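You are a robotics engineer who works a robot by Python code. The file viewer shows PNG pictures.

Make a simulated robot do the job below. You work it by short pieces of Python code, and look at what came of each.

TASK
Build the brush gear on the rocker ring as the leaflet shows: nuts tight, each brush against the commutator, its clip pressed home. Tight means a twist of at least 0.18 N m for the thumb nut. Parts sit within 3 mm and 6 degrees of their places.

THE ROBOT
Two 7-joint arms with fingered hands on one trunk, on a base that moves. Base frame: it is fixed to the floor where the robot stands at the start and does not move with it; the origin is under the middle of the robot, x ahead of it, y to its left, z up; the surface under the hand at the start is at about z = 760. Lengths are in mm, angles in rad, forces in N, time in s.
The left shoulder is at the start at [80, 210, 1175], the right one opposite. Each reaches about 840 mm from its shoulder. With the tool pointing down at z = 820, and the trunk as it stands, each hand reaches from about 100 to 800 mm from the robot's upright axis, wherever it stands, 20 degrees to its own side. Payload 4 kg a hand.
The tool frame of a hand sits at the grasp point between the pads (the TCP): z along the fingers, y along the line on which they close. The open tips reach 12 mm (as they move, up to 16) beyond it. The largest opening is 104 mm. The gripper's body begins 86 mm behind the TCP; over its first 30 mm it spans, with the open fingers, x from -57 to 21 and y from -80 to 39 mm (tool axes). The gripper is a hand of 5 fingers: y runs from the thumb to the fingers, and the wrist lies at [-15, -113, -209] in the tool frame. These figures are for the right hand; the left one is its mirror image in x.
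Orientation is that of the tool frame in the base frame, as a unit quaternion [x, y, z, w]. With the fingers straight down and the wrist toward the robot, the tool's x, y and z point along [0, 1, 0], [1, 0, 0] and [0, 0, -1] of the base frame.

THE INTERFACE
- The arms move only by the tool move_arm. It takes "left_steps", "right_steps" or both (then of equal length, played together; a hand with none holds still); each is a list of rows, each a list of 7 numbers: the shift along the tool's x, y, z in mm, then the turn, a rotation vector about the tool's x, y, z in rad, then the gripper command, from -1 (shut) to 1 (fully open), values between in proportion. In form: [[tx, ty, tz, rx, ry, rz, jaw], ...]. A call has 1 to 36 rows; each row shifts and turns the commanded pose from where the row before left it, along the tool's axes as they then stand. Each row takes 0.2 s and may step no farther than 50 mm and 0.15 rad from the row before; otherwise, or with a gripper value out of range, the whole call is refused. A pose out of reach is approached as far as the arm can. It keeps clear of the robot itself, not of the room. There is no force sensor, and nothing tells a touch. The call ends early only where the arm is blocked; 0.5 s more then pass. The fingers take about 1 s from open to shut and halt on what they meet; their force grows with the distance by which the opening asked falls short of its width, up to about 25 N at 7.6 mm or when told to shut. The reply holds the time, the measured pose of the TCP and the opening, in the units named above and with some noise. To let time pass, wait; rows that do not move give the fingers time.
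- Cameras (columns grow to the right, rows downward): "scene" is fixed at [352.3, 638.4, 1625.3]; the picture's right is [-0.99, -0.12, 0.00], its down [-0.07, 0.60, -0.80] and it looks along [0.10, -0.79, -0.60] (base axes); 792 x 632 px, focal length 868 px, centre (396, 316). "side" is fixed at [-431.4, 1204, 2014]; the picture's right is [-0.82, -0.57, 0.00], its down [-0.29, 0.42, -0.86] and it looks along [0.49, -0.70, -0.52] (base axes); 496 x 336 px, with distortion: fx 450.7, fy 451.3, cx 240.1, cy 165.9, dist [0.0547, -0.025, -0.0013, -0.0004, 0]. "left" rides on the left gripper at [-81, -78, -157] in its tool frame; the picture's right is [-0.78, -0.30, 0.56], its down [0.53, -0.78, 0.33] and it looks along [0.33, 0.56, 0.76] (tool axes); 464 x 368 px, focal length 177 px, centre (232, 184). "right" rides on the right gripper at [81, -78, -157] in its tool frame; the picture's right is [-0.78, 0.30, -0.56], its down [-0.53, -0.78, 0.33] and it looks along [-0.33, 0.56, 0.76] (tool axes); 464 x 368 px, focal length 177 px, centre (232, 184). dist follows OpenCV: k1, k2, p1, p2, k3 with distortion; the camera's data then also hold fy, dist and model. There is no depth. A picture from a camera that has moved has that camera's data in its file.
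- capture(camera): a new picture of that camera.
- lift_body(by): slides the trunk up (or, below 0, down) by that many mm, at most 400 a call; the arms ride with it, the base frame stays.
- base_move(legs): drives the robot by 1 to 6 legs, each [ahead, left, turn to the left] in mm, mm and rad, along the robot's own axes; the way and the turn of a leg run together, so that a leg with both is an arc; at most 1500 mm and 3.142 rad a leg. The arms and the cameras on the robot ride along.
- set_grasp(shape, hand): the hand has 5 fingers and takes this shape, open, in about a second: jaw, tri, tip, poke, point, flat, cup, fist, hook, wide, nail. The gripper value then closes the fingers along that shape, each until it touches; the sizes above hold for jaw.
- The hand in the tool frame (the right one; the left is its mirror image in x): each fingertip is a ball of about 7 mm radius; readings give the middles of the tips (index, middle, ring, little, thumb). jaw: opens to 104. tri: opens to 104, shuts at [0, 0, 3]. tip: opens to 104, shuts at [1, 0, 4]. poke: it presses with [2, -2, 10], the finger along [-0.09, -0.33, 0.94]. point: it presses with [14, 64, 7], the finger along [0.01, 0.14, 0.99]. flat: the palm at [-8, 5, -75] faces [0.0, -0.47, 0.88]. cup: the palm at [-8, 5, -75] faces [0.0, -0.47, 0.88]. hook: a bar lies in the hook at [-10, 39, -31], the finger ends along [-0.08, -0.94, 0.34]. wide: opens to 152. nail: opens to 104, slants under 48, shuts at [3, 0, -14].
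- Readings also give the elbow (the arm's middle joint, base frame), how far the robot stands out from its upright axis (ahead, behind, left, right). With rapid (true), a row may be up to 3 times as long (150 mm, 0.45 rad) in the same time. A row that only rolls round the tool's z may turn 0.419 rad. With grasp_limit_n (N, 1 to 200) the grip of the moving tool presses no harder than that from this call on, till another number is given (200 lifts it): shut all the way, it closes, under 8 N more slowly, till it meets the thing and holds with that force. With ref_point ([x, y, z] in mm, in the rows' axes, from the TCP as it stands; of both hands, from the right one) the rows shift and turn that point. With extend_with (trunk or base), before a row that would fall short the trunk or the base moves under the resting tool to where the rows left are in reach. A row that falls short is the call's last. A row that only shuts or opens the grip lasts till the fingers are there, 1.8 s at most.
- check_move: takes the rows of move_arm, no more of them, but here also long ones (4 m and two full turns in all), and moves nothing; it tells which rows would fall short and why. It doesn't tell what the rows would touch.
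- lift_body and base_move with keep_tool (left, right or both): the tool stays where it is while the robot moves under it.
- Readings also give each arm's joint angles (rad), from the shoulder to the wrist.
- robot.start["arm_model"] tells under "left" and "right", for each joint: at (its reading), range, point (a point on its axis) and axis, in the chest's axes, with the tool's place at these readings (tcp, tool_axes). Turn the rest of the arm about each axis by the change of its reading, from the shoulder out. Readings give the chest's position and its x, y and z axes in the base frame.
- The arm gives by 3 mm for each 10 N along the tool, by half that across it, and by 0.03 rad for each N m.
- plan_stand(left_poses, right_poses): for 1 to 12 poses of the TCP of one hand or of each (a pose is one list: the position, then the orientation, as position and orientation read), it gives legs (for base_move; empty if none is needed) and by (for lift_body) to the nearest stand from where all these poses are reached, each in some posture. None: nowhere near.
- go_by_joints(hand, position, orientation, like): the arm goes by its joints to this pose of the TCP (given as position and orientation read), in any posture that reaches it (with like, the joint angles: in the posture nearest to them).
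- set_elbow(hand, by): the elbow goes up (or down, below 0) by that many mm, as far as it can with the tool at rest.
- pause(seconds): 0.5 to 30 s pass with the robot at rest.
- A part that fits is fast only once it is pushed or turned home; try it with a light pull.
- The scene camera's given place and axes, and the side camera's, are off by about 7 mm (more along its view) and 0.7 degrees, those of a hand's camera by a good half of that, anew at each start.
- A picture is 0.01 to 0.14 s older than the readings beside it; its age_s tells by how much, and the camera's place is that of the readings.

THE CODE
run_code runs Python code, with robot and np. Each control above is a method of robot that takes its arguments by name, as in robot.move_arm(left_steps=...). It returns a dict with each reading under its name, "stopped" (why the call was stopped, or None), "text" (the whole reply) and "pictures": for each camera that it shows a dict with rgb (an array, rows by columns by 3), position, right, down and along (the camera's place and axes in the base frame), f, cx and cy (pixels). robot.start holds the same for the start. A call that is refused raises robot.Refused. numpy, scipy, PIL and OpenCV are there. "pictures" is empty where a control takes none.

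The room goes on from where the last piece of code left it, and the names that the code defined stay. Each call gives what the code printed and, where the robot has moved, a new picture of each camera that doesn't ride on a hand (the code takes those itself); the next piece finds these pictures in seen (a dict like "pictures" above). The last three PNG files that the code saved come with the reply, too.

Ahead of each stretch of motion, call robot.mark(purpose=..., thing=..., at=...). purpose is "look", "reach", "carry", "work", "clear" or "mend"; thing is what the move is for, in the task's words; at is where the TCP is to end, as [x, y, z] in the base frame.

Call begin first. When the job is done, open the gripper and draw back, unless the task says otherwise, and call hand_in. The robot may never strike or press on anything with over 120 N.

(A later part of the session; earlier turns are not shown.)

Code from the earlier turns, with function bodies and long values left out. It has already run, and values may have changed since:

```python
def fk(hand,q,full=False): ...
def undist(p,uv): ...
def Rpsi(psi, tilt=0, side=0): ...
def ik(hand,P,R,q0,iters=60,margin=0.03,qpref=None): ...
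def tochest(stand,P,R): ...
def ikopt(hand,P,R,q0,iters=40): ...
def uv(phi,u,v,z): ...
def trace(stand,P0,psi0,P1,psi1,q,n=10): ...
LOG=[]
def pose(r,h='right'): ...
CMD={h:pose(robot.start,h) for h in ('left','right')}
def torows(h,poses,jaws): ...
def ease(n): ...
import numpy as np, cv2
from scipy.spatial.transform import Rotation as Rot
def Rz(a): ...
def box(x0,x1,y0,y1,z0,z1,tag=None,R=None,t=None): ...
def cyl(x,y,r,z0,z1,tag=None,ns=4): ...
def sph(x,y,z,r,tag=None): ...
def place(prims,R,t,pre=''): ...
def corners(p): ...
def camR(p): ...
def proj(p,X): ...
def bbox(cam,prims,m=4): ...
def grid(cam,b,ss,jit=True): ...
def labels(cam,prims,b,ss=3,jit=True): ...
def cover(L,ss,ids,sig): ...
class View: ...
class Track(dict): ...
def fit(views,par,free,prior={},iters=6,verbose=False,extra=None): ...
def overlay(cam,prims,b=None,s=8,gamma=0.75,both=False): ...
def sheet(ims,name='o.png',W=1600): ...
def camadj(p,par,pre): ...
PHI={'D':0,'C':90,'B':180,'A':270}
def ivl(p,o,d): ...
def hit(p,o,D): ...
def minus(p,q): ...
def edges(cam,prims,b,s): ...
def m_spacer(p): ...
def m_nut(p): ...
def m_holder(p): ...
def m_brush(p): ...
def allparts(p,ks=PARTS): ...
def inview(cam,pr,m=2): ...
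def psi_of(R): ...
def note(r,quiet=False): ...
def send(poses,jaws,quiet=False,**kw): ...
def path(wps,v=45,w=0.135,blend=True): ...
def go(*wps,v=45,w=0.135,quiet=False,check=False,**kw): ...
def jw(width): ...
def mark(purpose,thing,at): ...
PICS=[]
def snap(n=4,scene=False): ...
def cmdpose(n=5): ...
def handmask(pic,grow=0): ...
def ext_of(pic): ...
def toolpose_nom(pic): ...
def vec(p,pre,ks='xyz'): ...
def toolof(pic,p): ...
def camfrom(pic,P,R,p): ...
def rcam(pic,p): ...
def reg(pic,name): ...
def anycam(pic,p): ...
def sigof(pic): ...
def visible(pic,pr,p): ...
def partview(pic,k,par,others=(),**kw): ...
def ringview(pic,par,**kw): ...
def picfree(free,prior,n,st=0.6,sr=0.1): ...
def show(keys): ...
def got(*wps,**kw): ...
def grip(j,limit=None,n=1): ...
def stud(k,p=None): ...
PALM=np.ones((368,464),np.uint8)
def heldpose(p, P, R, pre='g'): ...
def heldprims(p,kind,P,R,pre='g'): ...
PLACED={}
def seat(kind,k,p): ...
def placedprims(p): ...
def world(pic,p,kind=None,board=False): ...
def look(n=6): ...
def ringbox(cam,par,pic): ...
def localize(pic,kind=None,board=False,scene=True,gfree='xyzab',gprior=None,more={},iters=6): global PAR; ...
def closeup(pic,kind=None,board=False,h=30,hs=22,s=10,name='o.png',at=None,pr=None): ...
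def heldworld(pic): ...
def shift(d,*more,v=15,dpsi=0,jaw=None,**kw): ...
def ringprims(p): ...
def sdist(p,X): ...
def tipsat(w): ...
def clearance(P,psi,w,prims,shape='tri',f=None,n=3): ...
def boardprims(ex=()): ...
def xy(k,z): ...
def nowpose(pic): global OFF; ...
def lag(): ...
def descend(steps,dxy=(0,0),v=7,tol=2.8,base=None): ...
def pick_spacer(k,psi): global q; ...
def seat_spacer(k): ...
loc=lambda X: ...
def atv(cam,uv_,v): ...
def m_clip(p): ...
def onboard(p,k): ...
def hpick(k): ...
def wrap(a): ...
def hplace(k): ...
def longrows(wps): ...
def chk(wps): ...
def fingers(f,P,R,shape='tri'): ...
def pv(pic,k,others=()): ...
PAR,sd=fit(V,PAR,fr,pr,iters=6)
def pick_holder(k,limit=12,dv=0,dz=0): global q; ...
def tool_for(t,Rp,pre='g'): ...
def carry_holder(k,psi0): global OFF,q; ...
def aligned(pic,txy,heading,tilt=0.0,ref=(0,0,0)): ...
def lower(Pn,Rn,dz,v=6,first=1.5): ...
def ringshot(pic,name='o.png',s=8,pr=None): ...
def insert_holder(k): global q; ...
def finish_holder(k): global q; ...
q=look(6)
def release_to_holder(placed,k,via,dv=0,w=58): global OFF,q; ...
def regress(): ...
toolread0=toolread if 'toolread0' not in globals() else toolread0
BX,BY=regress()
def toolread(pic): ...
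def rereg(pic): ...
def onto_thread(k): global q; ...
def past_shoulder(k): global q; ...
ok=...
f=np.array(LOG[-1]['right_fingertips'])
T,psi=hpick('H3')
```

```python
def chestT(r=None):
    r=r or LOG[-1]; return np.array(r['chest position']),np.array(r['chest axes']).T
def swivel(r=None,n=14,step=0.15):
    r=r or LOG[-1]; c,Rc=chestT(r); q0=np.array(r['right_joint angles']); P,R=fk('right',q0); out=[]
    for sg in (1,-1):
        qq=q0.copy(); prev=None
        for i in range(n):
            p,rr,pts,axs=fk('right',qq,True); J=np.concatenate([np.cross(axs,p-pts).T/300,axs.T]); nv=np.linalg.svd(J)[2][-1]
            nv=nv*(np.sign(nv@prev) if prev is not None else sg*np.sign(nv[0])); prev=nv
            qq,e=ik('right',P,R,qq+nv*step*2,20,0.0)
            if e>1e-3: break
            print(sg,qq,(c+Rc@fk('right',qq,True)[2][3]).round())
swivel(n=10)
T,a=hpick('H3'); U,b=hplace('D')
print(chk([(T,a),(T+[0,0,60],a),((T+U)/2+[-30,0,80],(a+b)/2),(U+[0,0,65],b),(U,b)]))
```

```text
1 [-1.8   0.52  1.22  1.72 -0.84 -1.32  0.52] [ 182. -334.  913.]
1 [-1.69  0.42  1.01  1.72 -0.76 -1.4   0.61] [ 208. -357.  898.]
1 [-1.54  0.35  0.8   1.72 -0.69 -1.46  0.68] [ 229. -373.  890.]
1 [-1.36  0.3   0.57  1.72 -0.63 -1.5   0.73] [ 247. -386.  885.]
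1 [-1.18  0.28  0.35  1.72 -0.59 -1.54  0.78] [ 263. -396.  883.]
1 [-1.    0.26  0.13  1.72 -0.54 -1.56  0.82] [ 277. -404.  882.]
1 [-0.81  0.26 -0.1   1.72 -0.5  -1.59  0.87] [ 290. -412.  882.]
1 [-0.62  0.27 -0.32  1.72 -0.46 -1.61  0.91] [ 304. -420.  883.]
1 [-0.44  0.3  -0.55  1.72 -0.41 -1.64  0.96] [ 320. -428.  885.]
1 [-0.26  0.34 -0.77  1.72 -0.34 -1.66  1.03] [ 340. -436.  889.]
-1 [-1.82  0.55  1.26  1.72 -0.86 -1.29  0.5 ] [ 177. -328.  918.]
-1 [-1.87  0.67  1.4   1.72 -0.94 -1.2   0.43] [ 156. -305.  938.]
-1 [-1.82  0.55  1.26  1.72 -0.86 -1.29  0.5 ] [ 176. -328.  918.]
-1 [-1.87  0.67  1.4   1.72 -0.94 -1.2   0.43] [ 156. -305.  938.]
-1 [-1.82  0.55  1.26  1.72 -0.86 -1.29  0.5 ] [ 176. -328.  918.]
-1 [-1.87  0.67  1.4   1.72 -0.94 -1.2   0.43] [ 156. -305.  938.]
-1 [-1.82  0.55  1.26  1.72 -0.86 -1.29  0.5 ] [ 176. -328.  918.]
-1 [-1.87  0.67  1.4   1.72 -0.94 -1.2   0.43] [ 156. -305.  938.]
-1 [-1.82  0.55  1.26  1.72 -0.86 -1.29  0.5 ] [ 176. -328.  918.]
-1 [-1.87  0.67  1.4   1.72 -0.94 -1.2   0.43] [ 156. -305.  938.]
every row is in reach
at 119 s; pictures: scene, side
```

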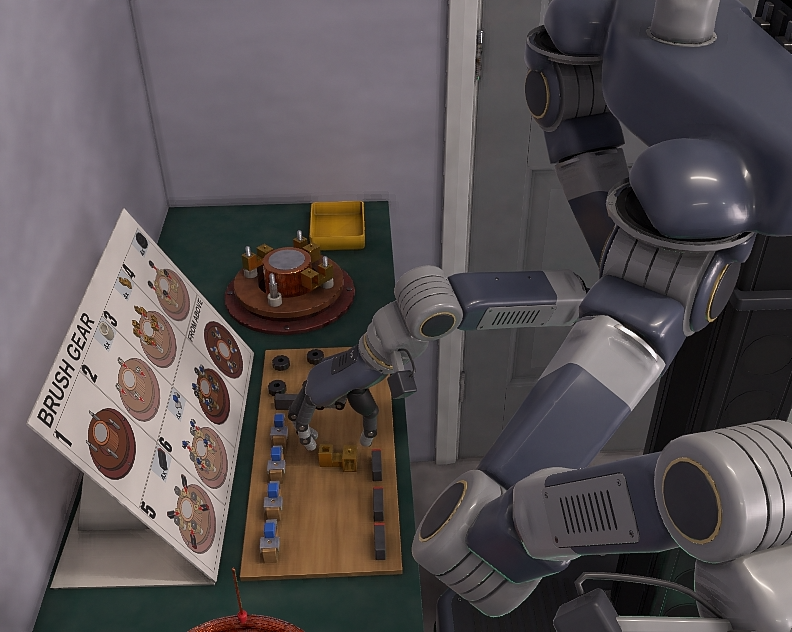

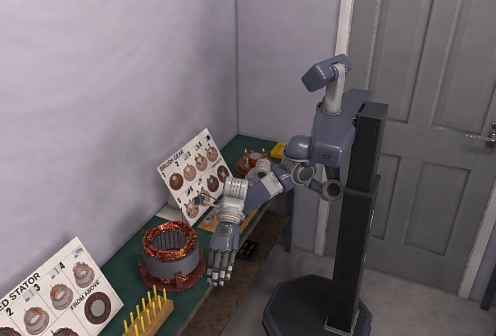

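```python
r=robot.set_elbow(hand='right',by=-50); note(r); print(r['right_joint angles'],r['right_elbow'])
c=cmdpose(4); print(c[0]-CMD['right'][0])
if np.linalg.norm(c[0]-CMD['right'][0])>0.6: CMD['right']=(c[0],c[1])
q=look(6); P,R=localize(q,board=True)
P,R=pick_holder('H3',dv=1.2,dz=2); closeup(q,'H',True,h=60,hs=45,s=10)
```

```text
t=120.2 P=[ 528.6 -154.7  810. ] psi=5.2 w=55.7 err=[-2.41 -2.82 -2.24] rot=[-0.4  -0.1  -0.03]
[-1.587, 0.368, 0.869, 1.726, -0.712, -1.447, 0.656] [223.9, -371.1, 890.1]
[-1.18  0.13 -0.55]
tool [ 528.46 -154.58  810.83] -reading [-0.14  0.12  0.83] -cmd [-1.37 -2.83 -0.86] rot-cmd [-0.42  0.07 -0.26]
t=121.3 P=[ 531.3 -148.6  790.6] psi=5.2 w=55.7 err=[-0.27 -0.06 -1.99] rot=[-0.4  -0.1  -0.29]
t=122.6 P=[ 531.3 -148.6  790.8] psi=5.2 w=41.9 err=[-0.27 -0.06 -1.79] rot=[-0.15 -0.17 -0.29]
[[7.9, 24.4, 4.5], [-9.7, 31.3, 4.7], [-24.9, -6.3, -60.4], [-34.6, -7.7, -66.1], [0.8, -28.2, 2.6]]
tool [ 531.31 -149.56  791.87] -reading [ 0.01 -0.96  1.07] -cmd [-0.26 -1.03 -0.73] rot-cmd [-0.34 -0.07 -0.34]
expected [-0.35 14.02 21.14] -89.92355017610558
tool [ 531.29 -149.56  791.9 ] -reading [-0.01 -0.96  1.1 ] -cmd [-0.28 -1.03 -0.7 ] rot-cmd [-0.35 -0.05 -0.34]
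held in tool [-1.87 13.46 21.3 ] [ -0.13  -0.25 -93.48] world [ 544.88 -150.35  770.61] up [-0.31  0.46] u-heading -88.3
at 123 s; pictures: scene, side, o.png
```

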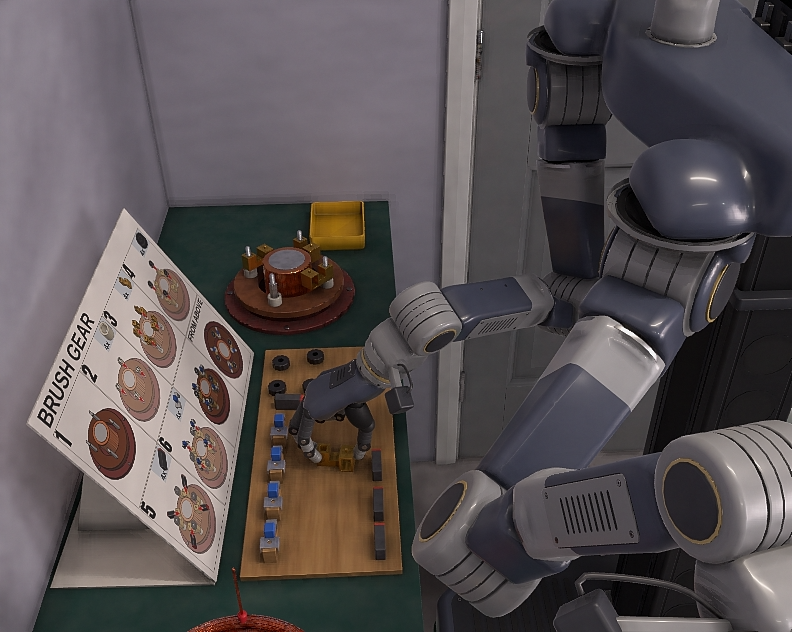

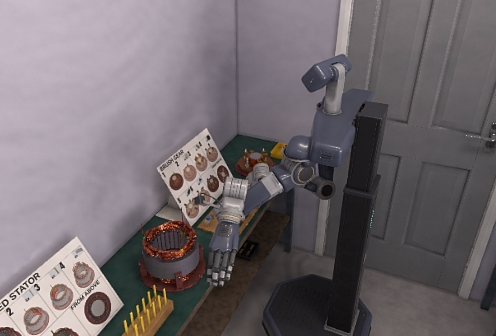

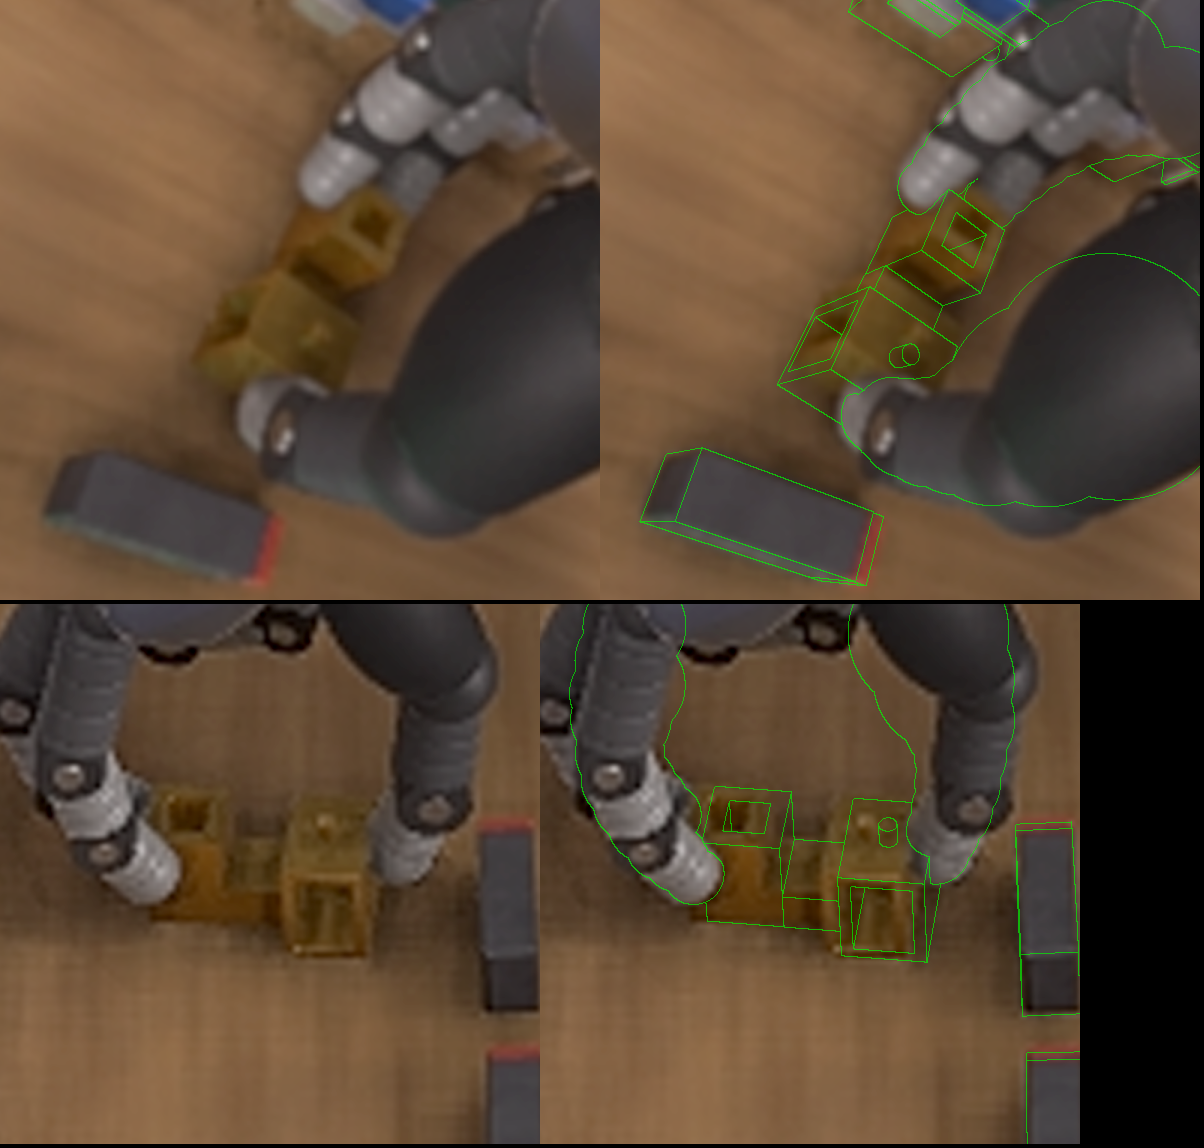

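```python
PAR.update(gx=-2,gy=17.6,gc=-93)
P,R=localize(q,'H',board=True,gfree='xyzabc',gprior=dict(z=0.6,a=1,b=1)); closeup(q,'H',True,h=45,hs=32,s=8,name='a.png')
carry_holder('D',psi_of(CMD['right'][1])); print(LOG[-1]['right_elbow'])
P,R=localize(q,'H',gfree='xyzabc',scene=False,gprior=dict(z=0.6,a=1.5,b=1.5,c=5)); print(stud('D'),wrap(PAR['phi'])); closeup(q,'H',h=45,hs=32,s=12)
```

```text
tool [ 531.3  -149.58  791.84] -reading [ 0.   -0.98  1.04] -cmd [-0.27 -1.04 -0.76] rot-cmd [-0.34 -0.08 -0.33]
held in tool [-1.88 18.02 20.99] [  0.24   0.09 -92.5 ] world [ 549.45 -149.96  770.87] up [0.04 0.11] u-heading -87.4
t=128.7 P=[ 702.4 -473.6  875.3] psi=147.6 w=38.2 err=[-0.51  0.23 -1.09] rot=[ 0.11 -0.2  -0.  ]
[[7.6, 21.0, 3.9], [-9.7, 31.3, 4.7], [-24.7, -5.5, -64.6], [-36.6, -5.2, -71.1], [0.6, -28.1, 3.1]] [0.581, 1.306, -1.279, 0.625, 1.648, -1.977, -2.309]
[512.9, -596.0, 1094.8]
tool [ 704.14 -471.74  875.75] -reading [1.74 1.86 0.45] -cmd [ 1.24  2.08 -0.64] rot-cmd [ 0.26 -0.1   0.22]
held in tool [-3.15 18.79 21.39] [ -0.69   0.09 -93.11] world [ 689.94 -458.99  854.39] up [-0.55 -0.79] u-heading 54.8
[ 688.99 -461.8     0.  ] 55.148587613414975
at 129 s; pictures: scene, side, a.png, o.png
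```

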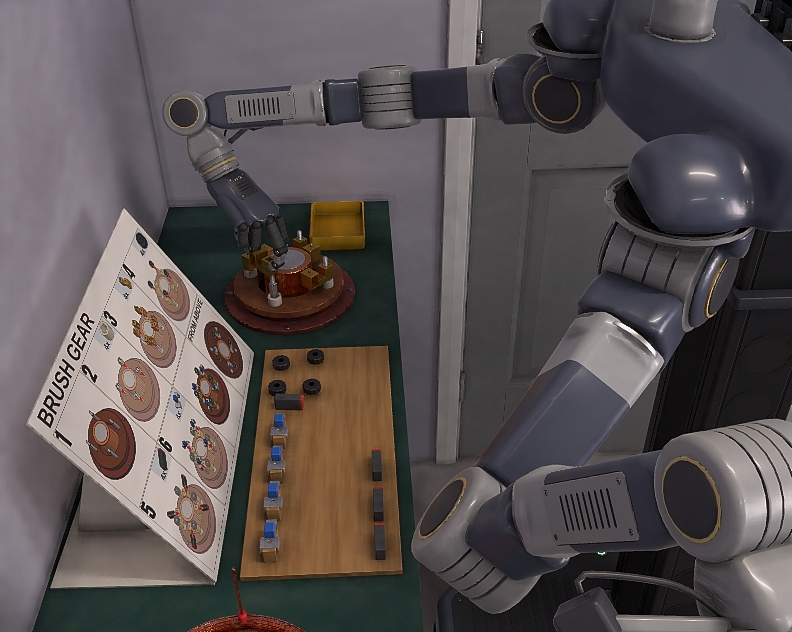

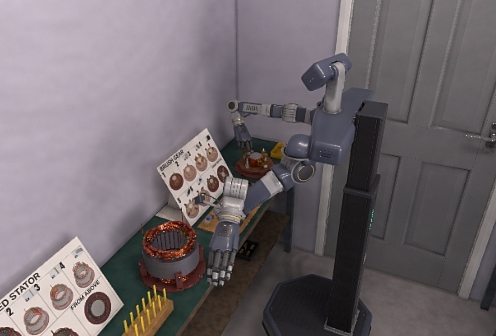

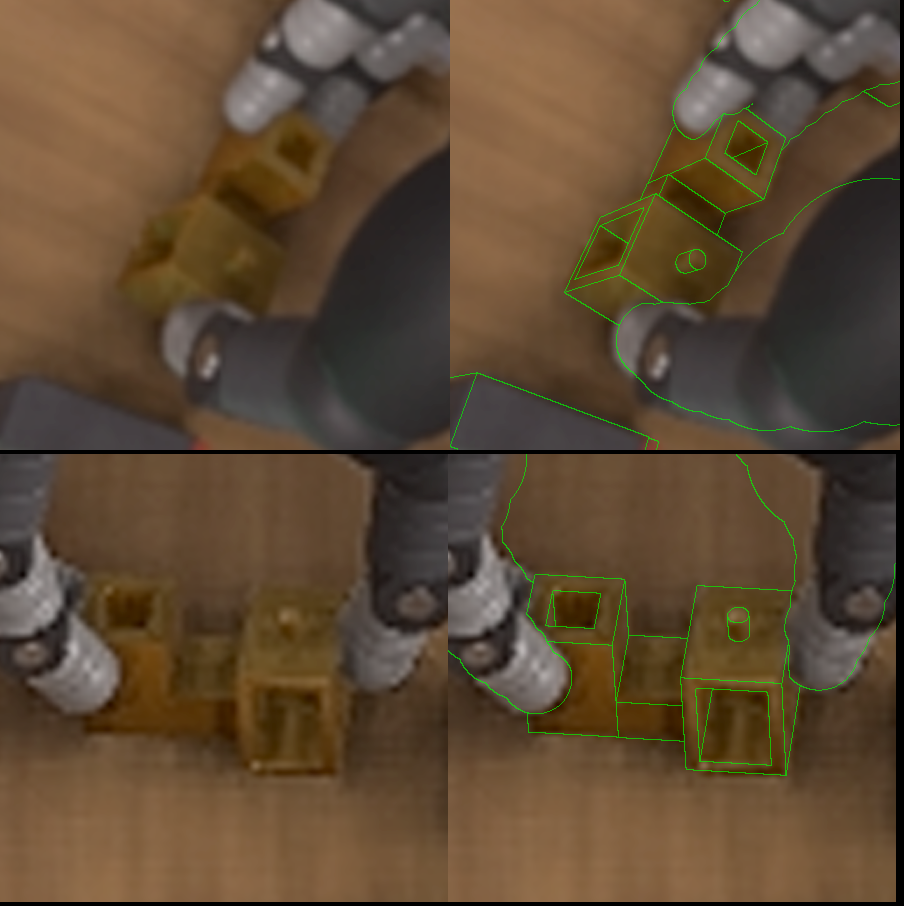

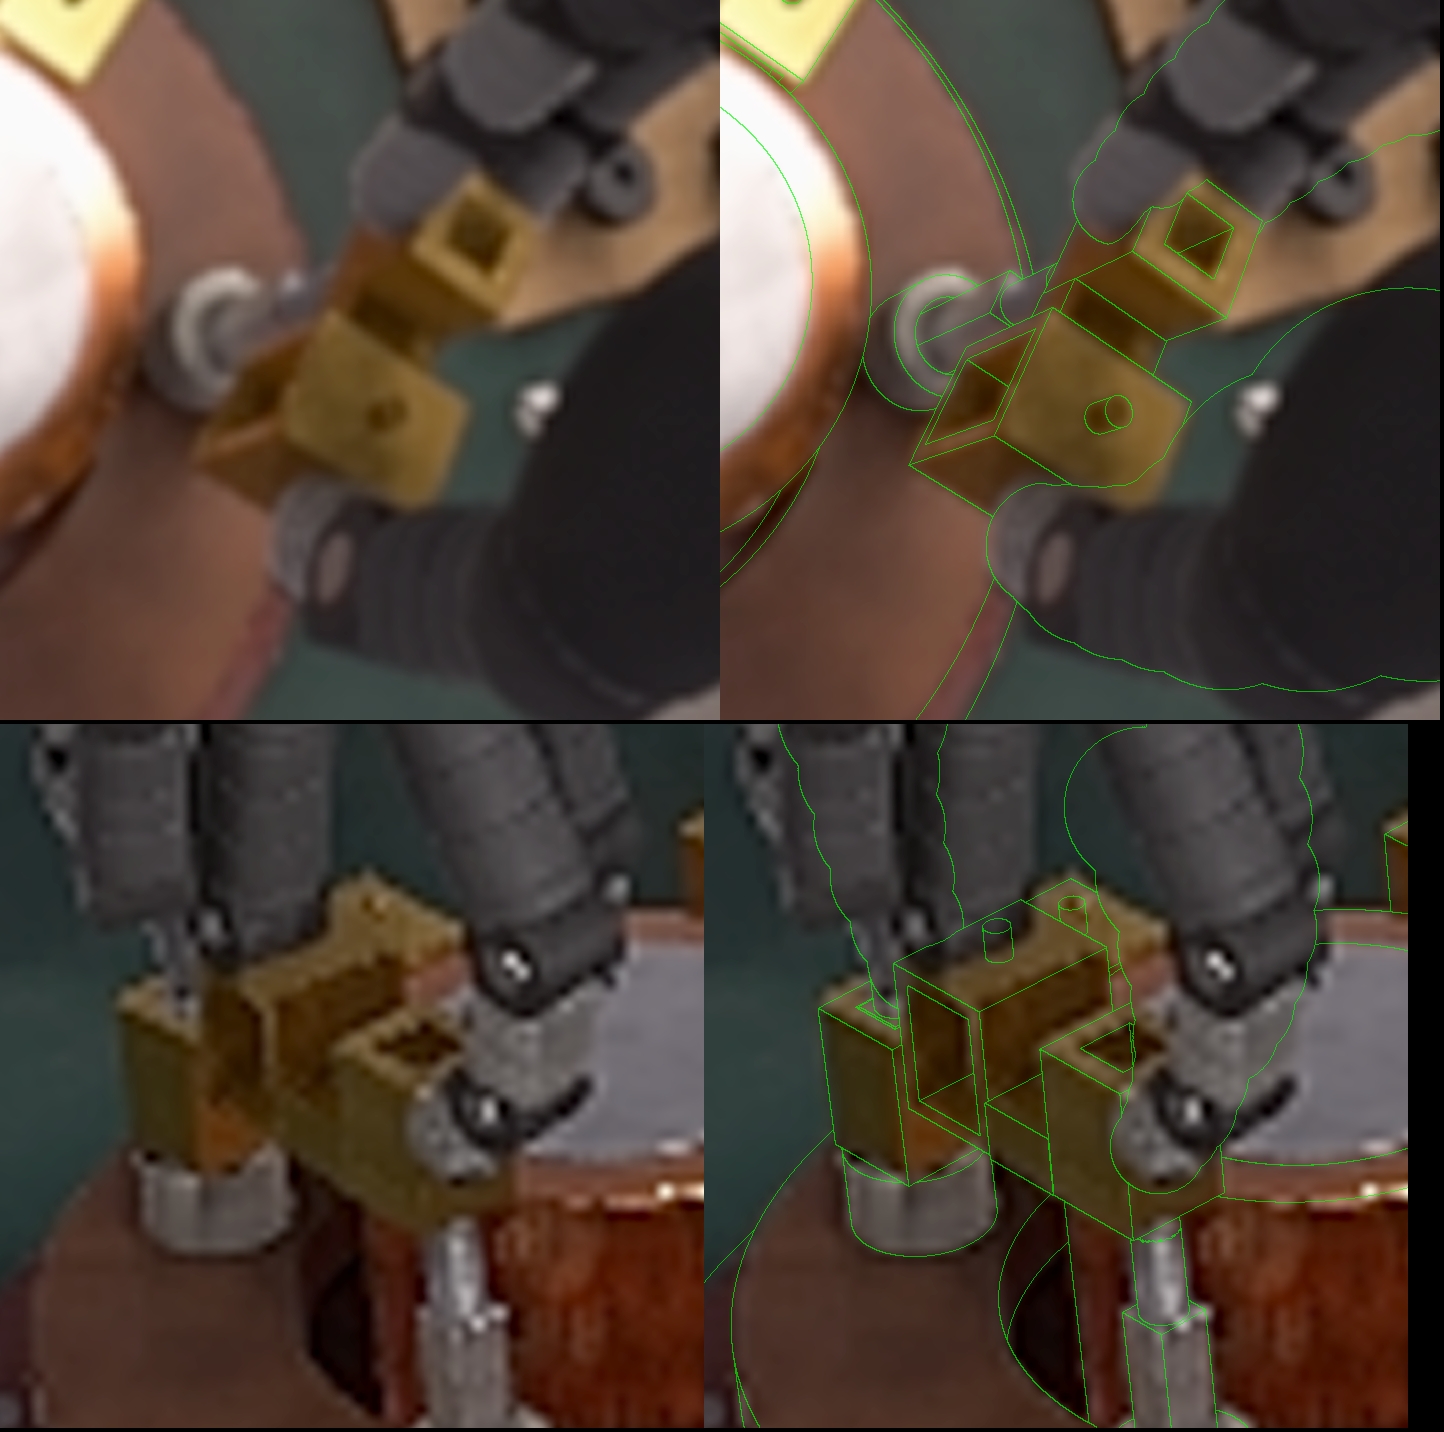

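```python
P,R=localize(q,'H',gfree='xyzabc',gprior=dict(c=5))
ok=onto_thread('D'); print(ok,LOG[-1]['right_fingertips'])
if ok and heldworld(q)[0][2]<842: ok=past_shoulder('D'); print(ok,LOG[-1]['right_fingertips'],LOG[-1]['right_joint angles'])
closeup(q,'H',h=45,hs=32,s=12)
```

```text
tool [ 704.08 -471.72  875.69] -reading [1.68 1.88 0.39] -cmd [ 1.17  2.11 -0.7 ] rot-cmd [ 0.23 -0.13  0.24]
held in tool [-3.13 18.46 21.04] [ -1.     0.33 -93.26] world [ 690.16 -459.18  854.67] up [-0.95 -0.9 ] u-heading 54.6
t=130.0 P=[ 702.6 -476.4  859.1] psi=148.2 w=37.9 err=[ 0.51 -0.31 -0.59] rot=[-0.03 -0.23 -0.01]
tool [ 703.49 -474.26  859.8 ] -reading [0.89 2.14 0.7 ] -cmd [1.4  1.83 0.11] rot-cmd [ 0.25 -0.25  0.15]
held in tool [-3.05 18.14 21.24] [ -0.74   1.19 -93.54] world [ 689.54 -462.25  838.58] up [-1.09  0.29] u-heading 54.8
True [[7.6, 21.0, 3.9], [-9.7, 31.3, 4.7], [-24.7, -5.5, -64.6], [-36.6, -5.2, -71.1], [0.6, -28.1, 3.1]]
t=131.2 P=[ 702.5 -475.7  846.5] psi=148.7 w=38.0 err=[ 0.64 -0.09  0.55] rot=[-0.19 -0.26  0.14]
tool [ 702.67 -474.09  845.65] -reading [ 0.17  1.61 -0.85] -cmd [ 0.81  1.52 -0.3 ] rot-cmd [-0.03 -0.26  0.32]
held in tool [-3.4  17.7  21.15] [ -1.3    1.02 -94.18] world [ 688.97 -462.18  824.61] up [-0.71 -0.15] u-heading 54.7
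True [[7.6, 21.0, 3.9], [-9.2, 29.7, 3.9], [-24.7, -5.5, -64.6], [-36.6, -5.2, -71.1], [0.6, -28.1, 3.1]] [0.541, 1.269, -1.297, 0.545, 1.606, -1.951, -2.377]
at 131 s; pictures: scene, side, o.png
```

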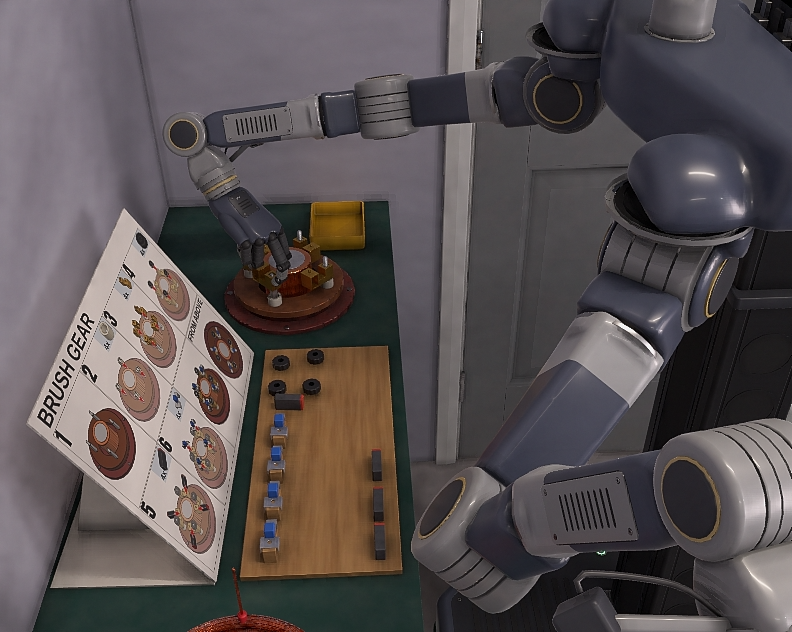

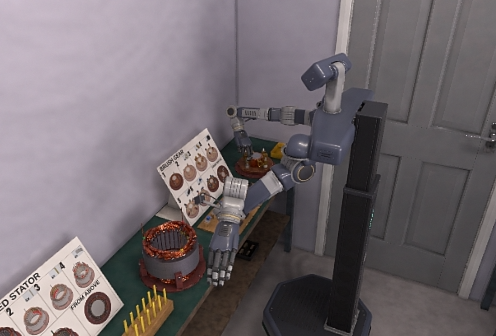

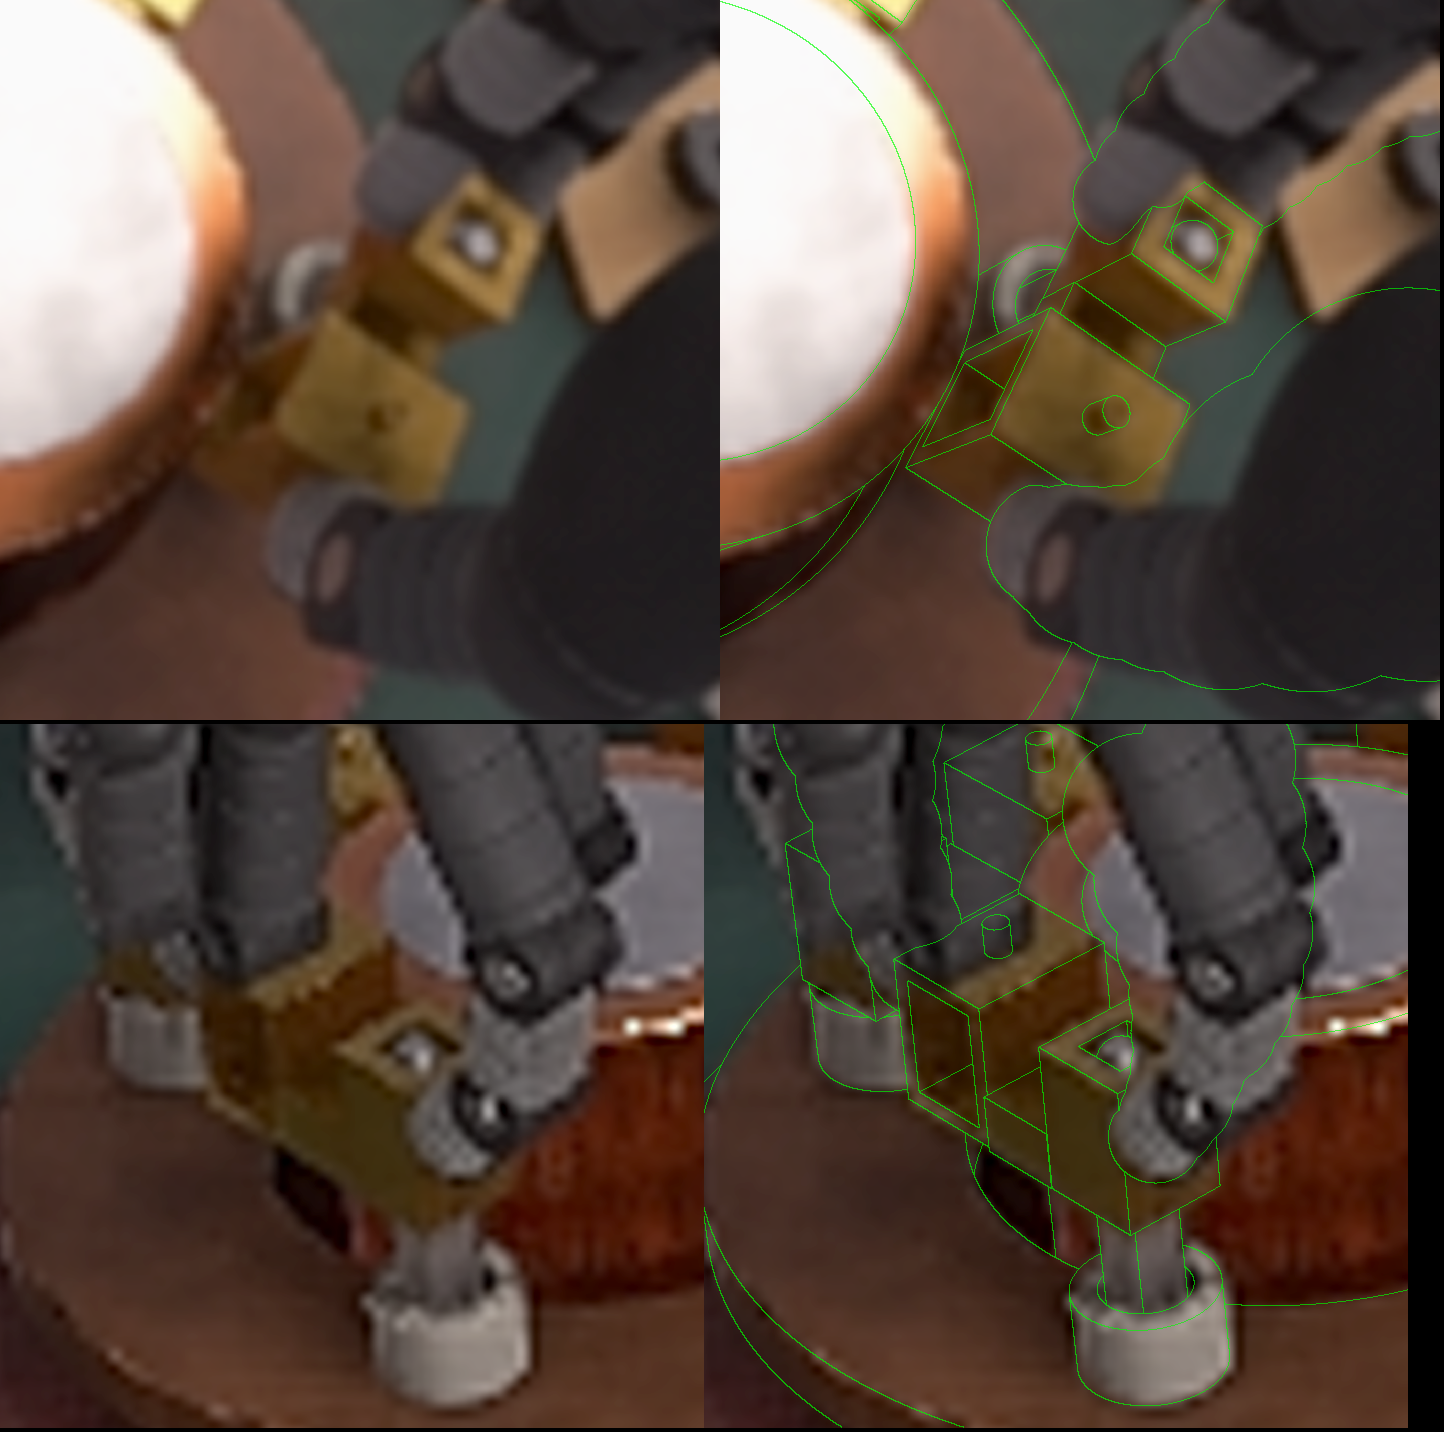

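```python
finish_holder('D'); closeup(q,'H',h=45,hs=32,s=8,name='a.png')
assert heldworld(q)[0][2]<810
PLACED[('H','D')]=1
LEAF=dict(box(-5,0,-420,0,0,300,'leaflet')); ex=np.array([849.3-698.3,-343.2+364.6,257.]); ez=ex/np.linalg.norm(ex); ey=-np.array([788.5-849.3,413.1,0]);ey/=np.linalg.norm(ey)
LEAF.update(R=np.stack([np.cross(ey,ez),ey,ez],1),t=np.array([698.3,-364.6,770.])); print(LEAF['R'][:,0])
ex_=[]
for k in ('N4','N3','N2','N1'):
    ex_.append(k); print(k,[(psi,)+clearance(xy(k,782.6),psi,36,boardprims(ex_)+[LEAF],n=1)[0] for psi in range(-40,161,20)])
stand=(144,-267.6,9.6,1176)
for k in 'ABCD':
    out=[]
    Pm=stud(k)+[0,0,850]; q0,e,m=ikopt('right',*tochest(stand,Pm,Rpsi(10)),LOG[4]['right_joint angles'],60)
    for sg in (1,-1):
        qq=q0
        for psi in range(10,10+sg*200,sg*15):
            qq,e,m=ikopt('right',*tochest(stand,Pm,Rpsi(psi)),qq,14)
            if abs(psi)>80: out.append((psi,round(float(m.min()),2) if e<2e-3 else None))
    print(k,out)
```

```text
t=131.9 P=[ 700.8 -476.2  836.5] psi=148.7 w=37.9 err=[-1.07 -0.78 -0.15] rot=[-0.19 -0.26  0.14]
t=133.0 P=[ 702.4 -475.8  830. ] psi=148.7 w=38.0 err=[ 0.53 -0.38  2.66] rot=[-0.05 -0.05  0.14]
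tool [ 702.8  -473.77  828.61] -reading [ 0.4   2.03 -1.39] -cmd [0.93 1.65 1.26] rot-cmd [ 0.08 -0.09  0.33]
held in tool [-3.29 17.32 20.64] [ -0.18   1.08 -94.9 ] world [ 689.31 -462.12  808.13] up [-0.02  0.74] u-heading 54.0
[-0.85 -0.13  0.51]
N4 [(-40, 18.7, 'N3b'), (-20, 8.3, 'N3b'), (0, 1.4, 'N3b'), (20, 2.4, 'N3b'), (40, 0.7, 'N3b'), (60, 5.6, 'N3b'), (80, 14.2, 'N2b'), (100, 15.3, 'N2b'), (120, 14.9, 'N2b'), (140, 21.7, 'N2b'), (160, 16.6, 'N3b')]
N3 [(-40, 15.1, 'leaflet'), (-20, 11.2, 'leaflet'), (0, 10.7, 'leaflet'), (20, 10.5, 'leaflet'), (40, 11.5, 'leaflet'), (60, 9.4, 'N1b'), (80, 4.6, 'N1b'), (100, 6.2, 'N1b'), (120, 5.0, 'N1b'), (140, 11.5, 'N1b'), (160, 15.2, 'leaflet')]
N2 [(-40, 10.4, 'N1b'), (-20, 1.3, 'N1b'), (0, -1.1, 'N1b'), (20, -0.9, 'N1b'), (40, -3.9, 'B4body'), (60, -7.6, 'B4body'), (80, -7.0, 'B4body'), (100, -5.3, 'B4red'), (120, 4.5, 'B4red'), (140, 13.8, 'B4red'), (160, 9.1, 'N1b')]
N1 [(-40, -5.2, 'B4body'), (-20, 2.7, 'B4body'), (0, 9.7, 'leaflet'), (20, 9.6, 'leaflet'), (40, 10.6, 'leaflet'), (60, 2.9, 'B4body'), (80, -6.2, 'B4body'), (100, -10.9, 'B4body'), (120, -10.0, 'B4body'), (140, -10.0, 'B4body'), (160, -5.0, 'B4body')]
A [(85, 0.43), (100, 0.32), (115, 0.17), (130, None), (145, None), (160, None), (175, None), (190, None), (205, None), (-95, 0.27), (-110, 0.3), (-125, 0.26), (-140, 0.16), (-155, None), (-170, None), (-185, None)]
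B [(85, 0.39), (100, 0.33), (115, 0.25), (130, 0.16), (145, 0.1), (160, 0.06), (175, 0.02), (190, None), (205, None), (-95, 0.29), (-110, 0.38), (-125, 0.4), (-140, 0.33), (-155, 0.24), (-170, 0.16), (-185, 0.09)]
C [(85, 0.43), (100, 0.44), (115, 0.39), (130, 0.32), (145, 0.26), (160, 0.21), (175, 0.18), (190, 0.16), (205, 0.04), (-95, 0.28), (-110, 0.45), (-125, 0.44), (-140, 0.37), (-155, 0.3), (-170, 0.23), (-185, 0.19)]
D [(85, 0.51), (100, 0.45), (115, 0.37), (130, 0.28), (145, 0.19), (160, 0.12), (175, 0.08), (190, 0.07), (205, None), (-95, 0.34), (-110, 0.38), (-125, 0.32), (-140, 0.24), (-155, 0.15), (-170, 0.09), (-185, 0.06)]
at 133 s; pictures: scene, side, a.png
```

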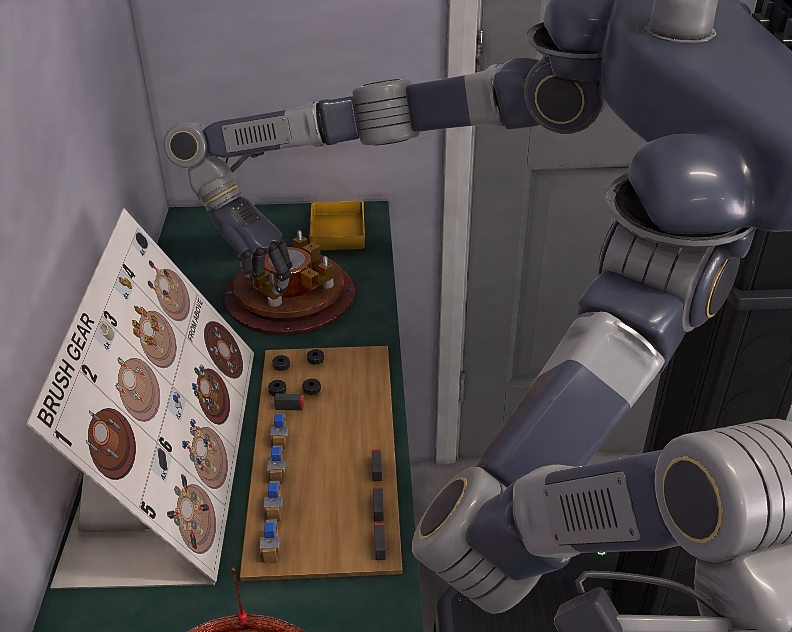

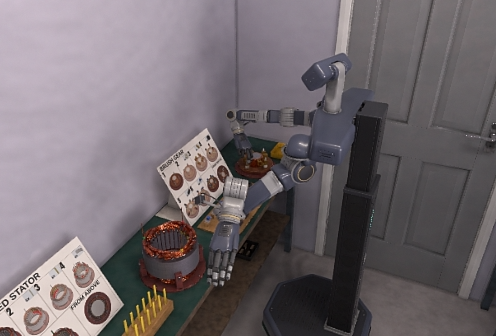

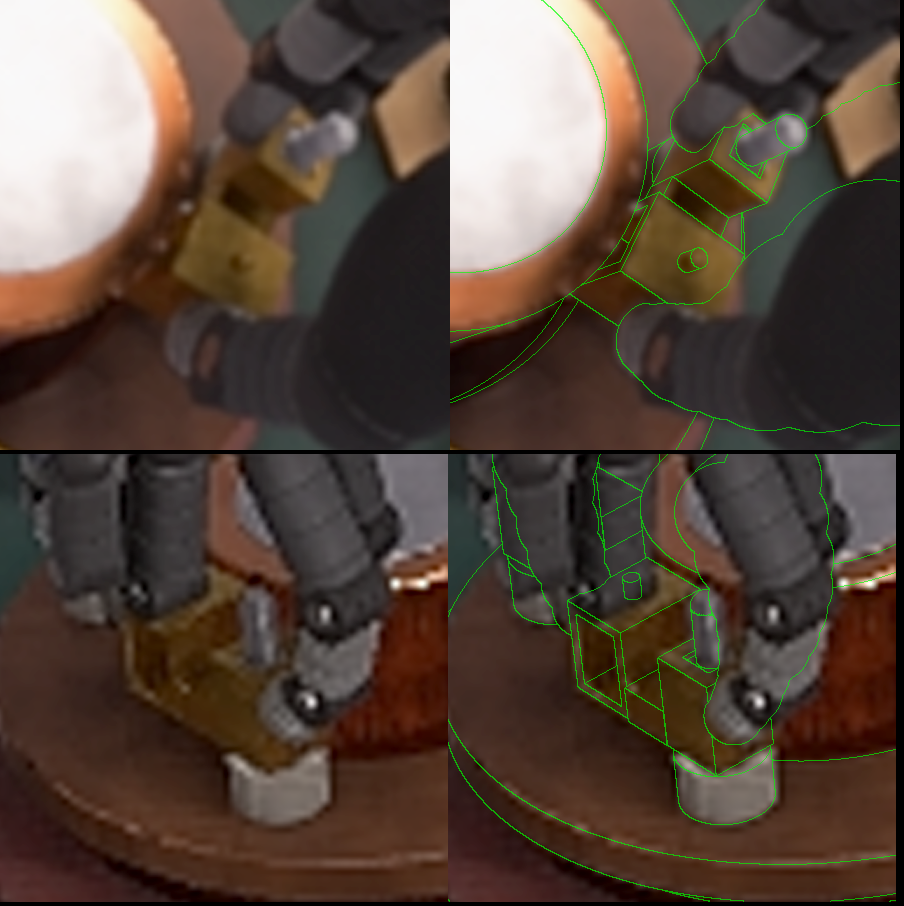

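```python
P,R=nowpose(q); psi0=psi_of(R); mark('clear','brush holder',P+[0,0,45]); grip(jw(57))
T=xy('N4',782.6); mark('reach','thumb nut',T); OFF=np.array([0,0.8,0])
r=got(([P[0],P[1],876],psi0,jw(57),25),([640,-400,872],128,jw(42)),(T+[0,0,45],110,jw(37)),(T+[0,0,20],110,None,20),(T+[0,0,11],110,None,8),check=True); print(r['right_elbow'],r['right_joint angles'],r['right_fingertips'])
q=look(8); P,R=localize(q,board=True); print(T); closeup(q,None,True,h=40,hs=30,s=12,name='a.png'); ringshot(q['scene'])
```

```text
t=134.5 P=[ 702.4 -475.   827.8] psi=148.7 w=58.5 err=[0.53 0.42 0.46] rot=[-0.09 -0.2   0.14]
t=136.8 P=[ 601.5 -352.1  794.6] psi=110.3 w=38.0 err=[0.21 1.83 1.  ] rot=[-0.15  0.21  0.28]
[412.3, -634.6, 981.1] [0.904, 0.88, -1.382, 1.401, 1.489, -1.461, -1.363] [[8.2, 25.0, 3.4], [-9.2, 25.4, 4.0], [-25.2, -6.7, -54.5], [-35.8, -8.0, -61.9], [-0.1, -27.1, 3.3]]
tool [ 601.83 -350.63  795.35] -reading [0.33 1.47 0.75] -cmd [0.54 3.3  1.75] rot-cmd [-0.07  0.01  0.05]
[ 601.29 -353.13  782.6 ]
at 137 s; pictures: scene, side, a.png, o.png
```

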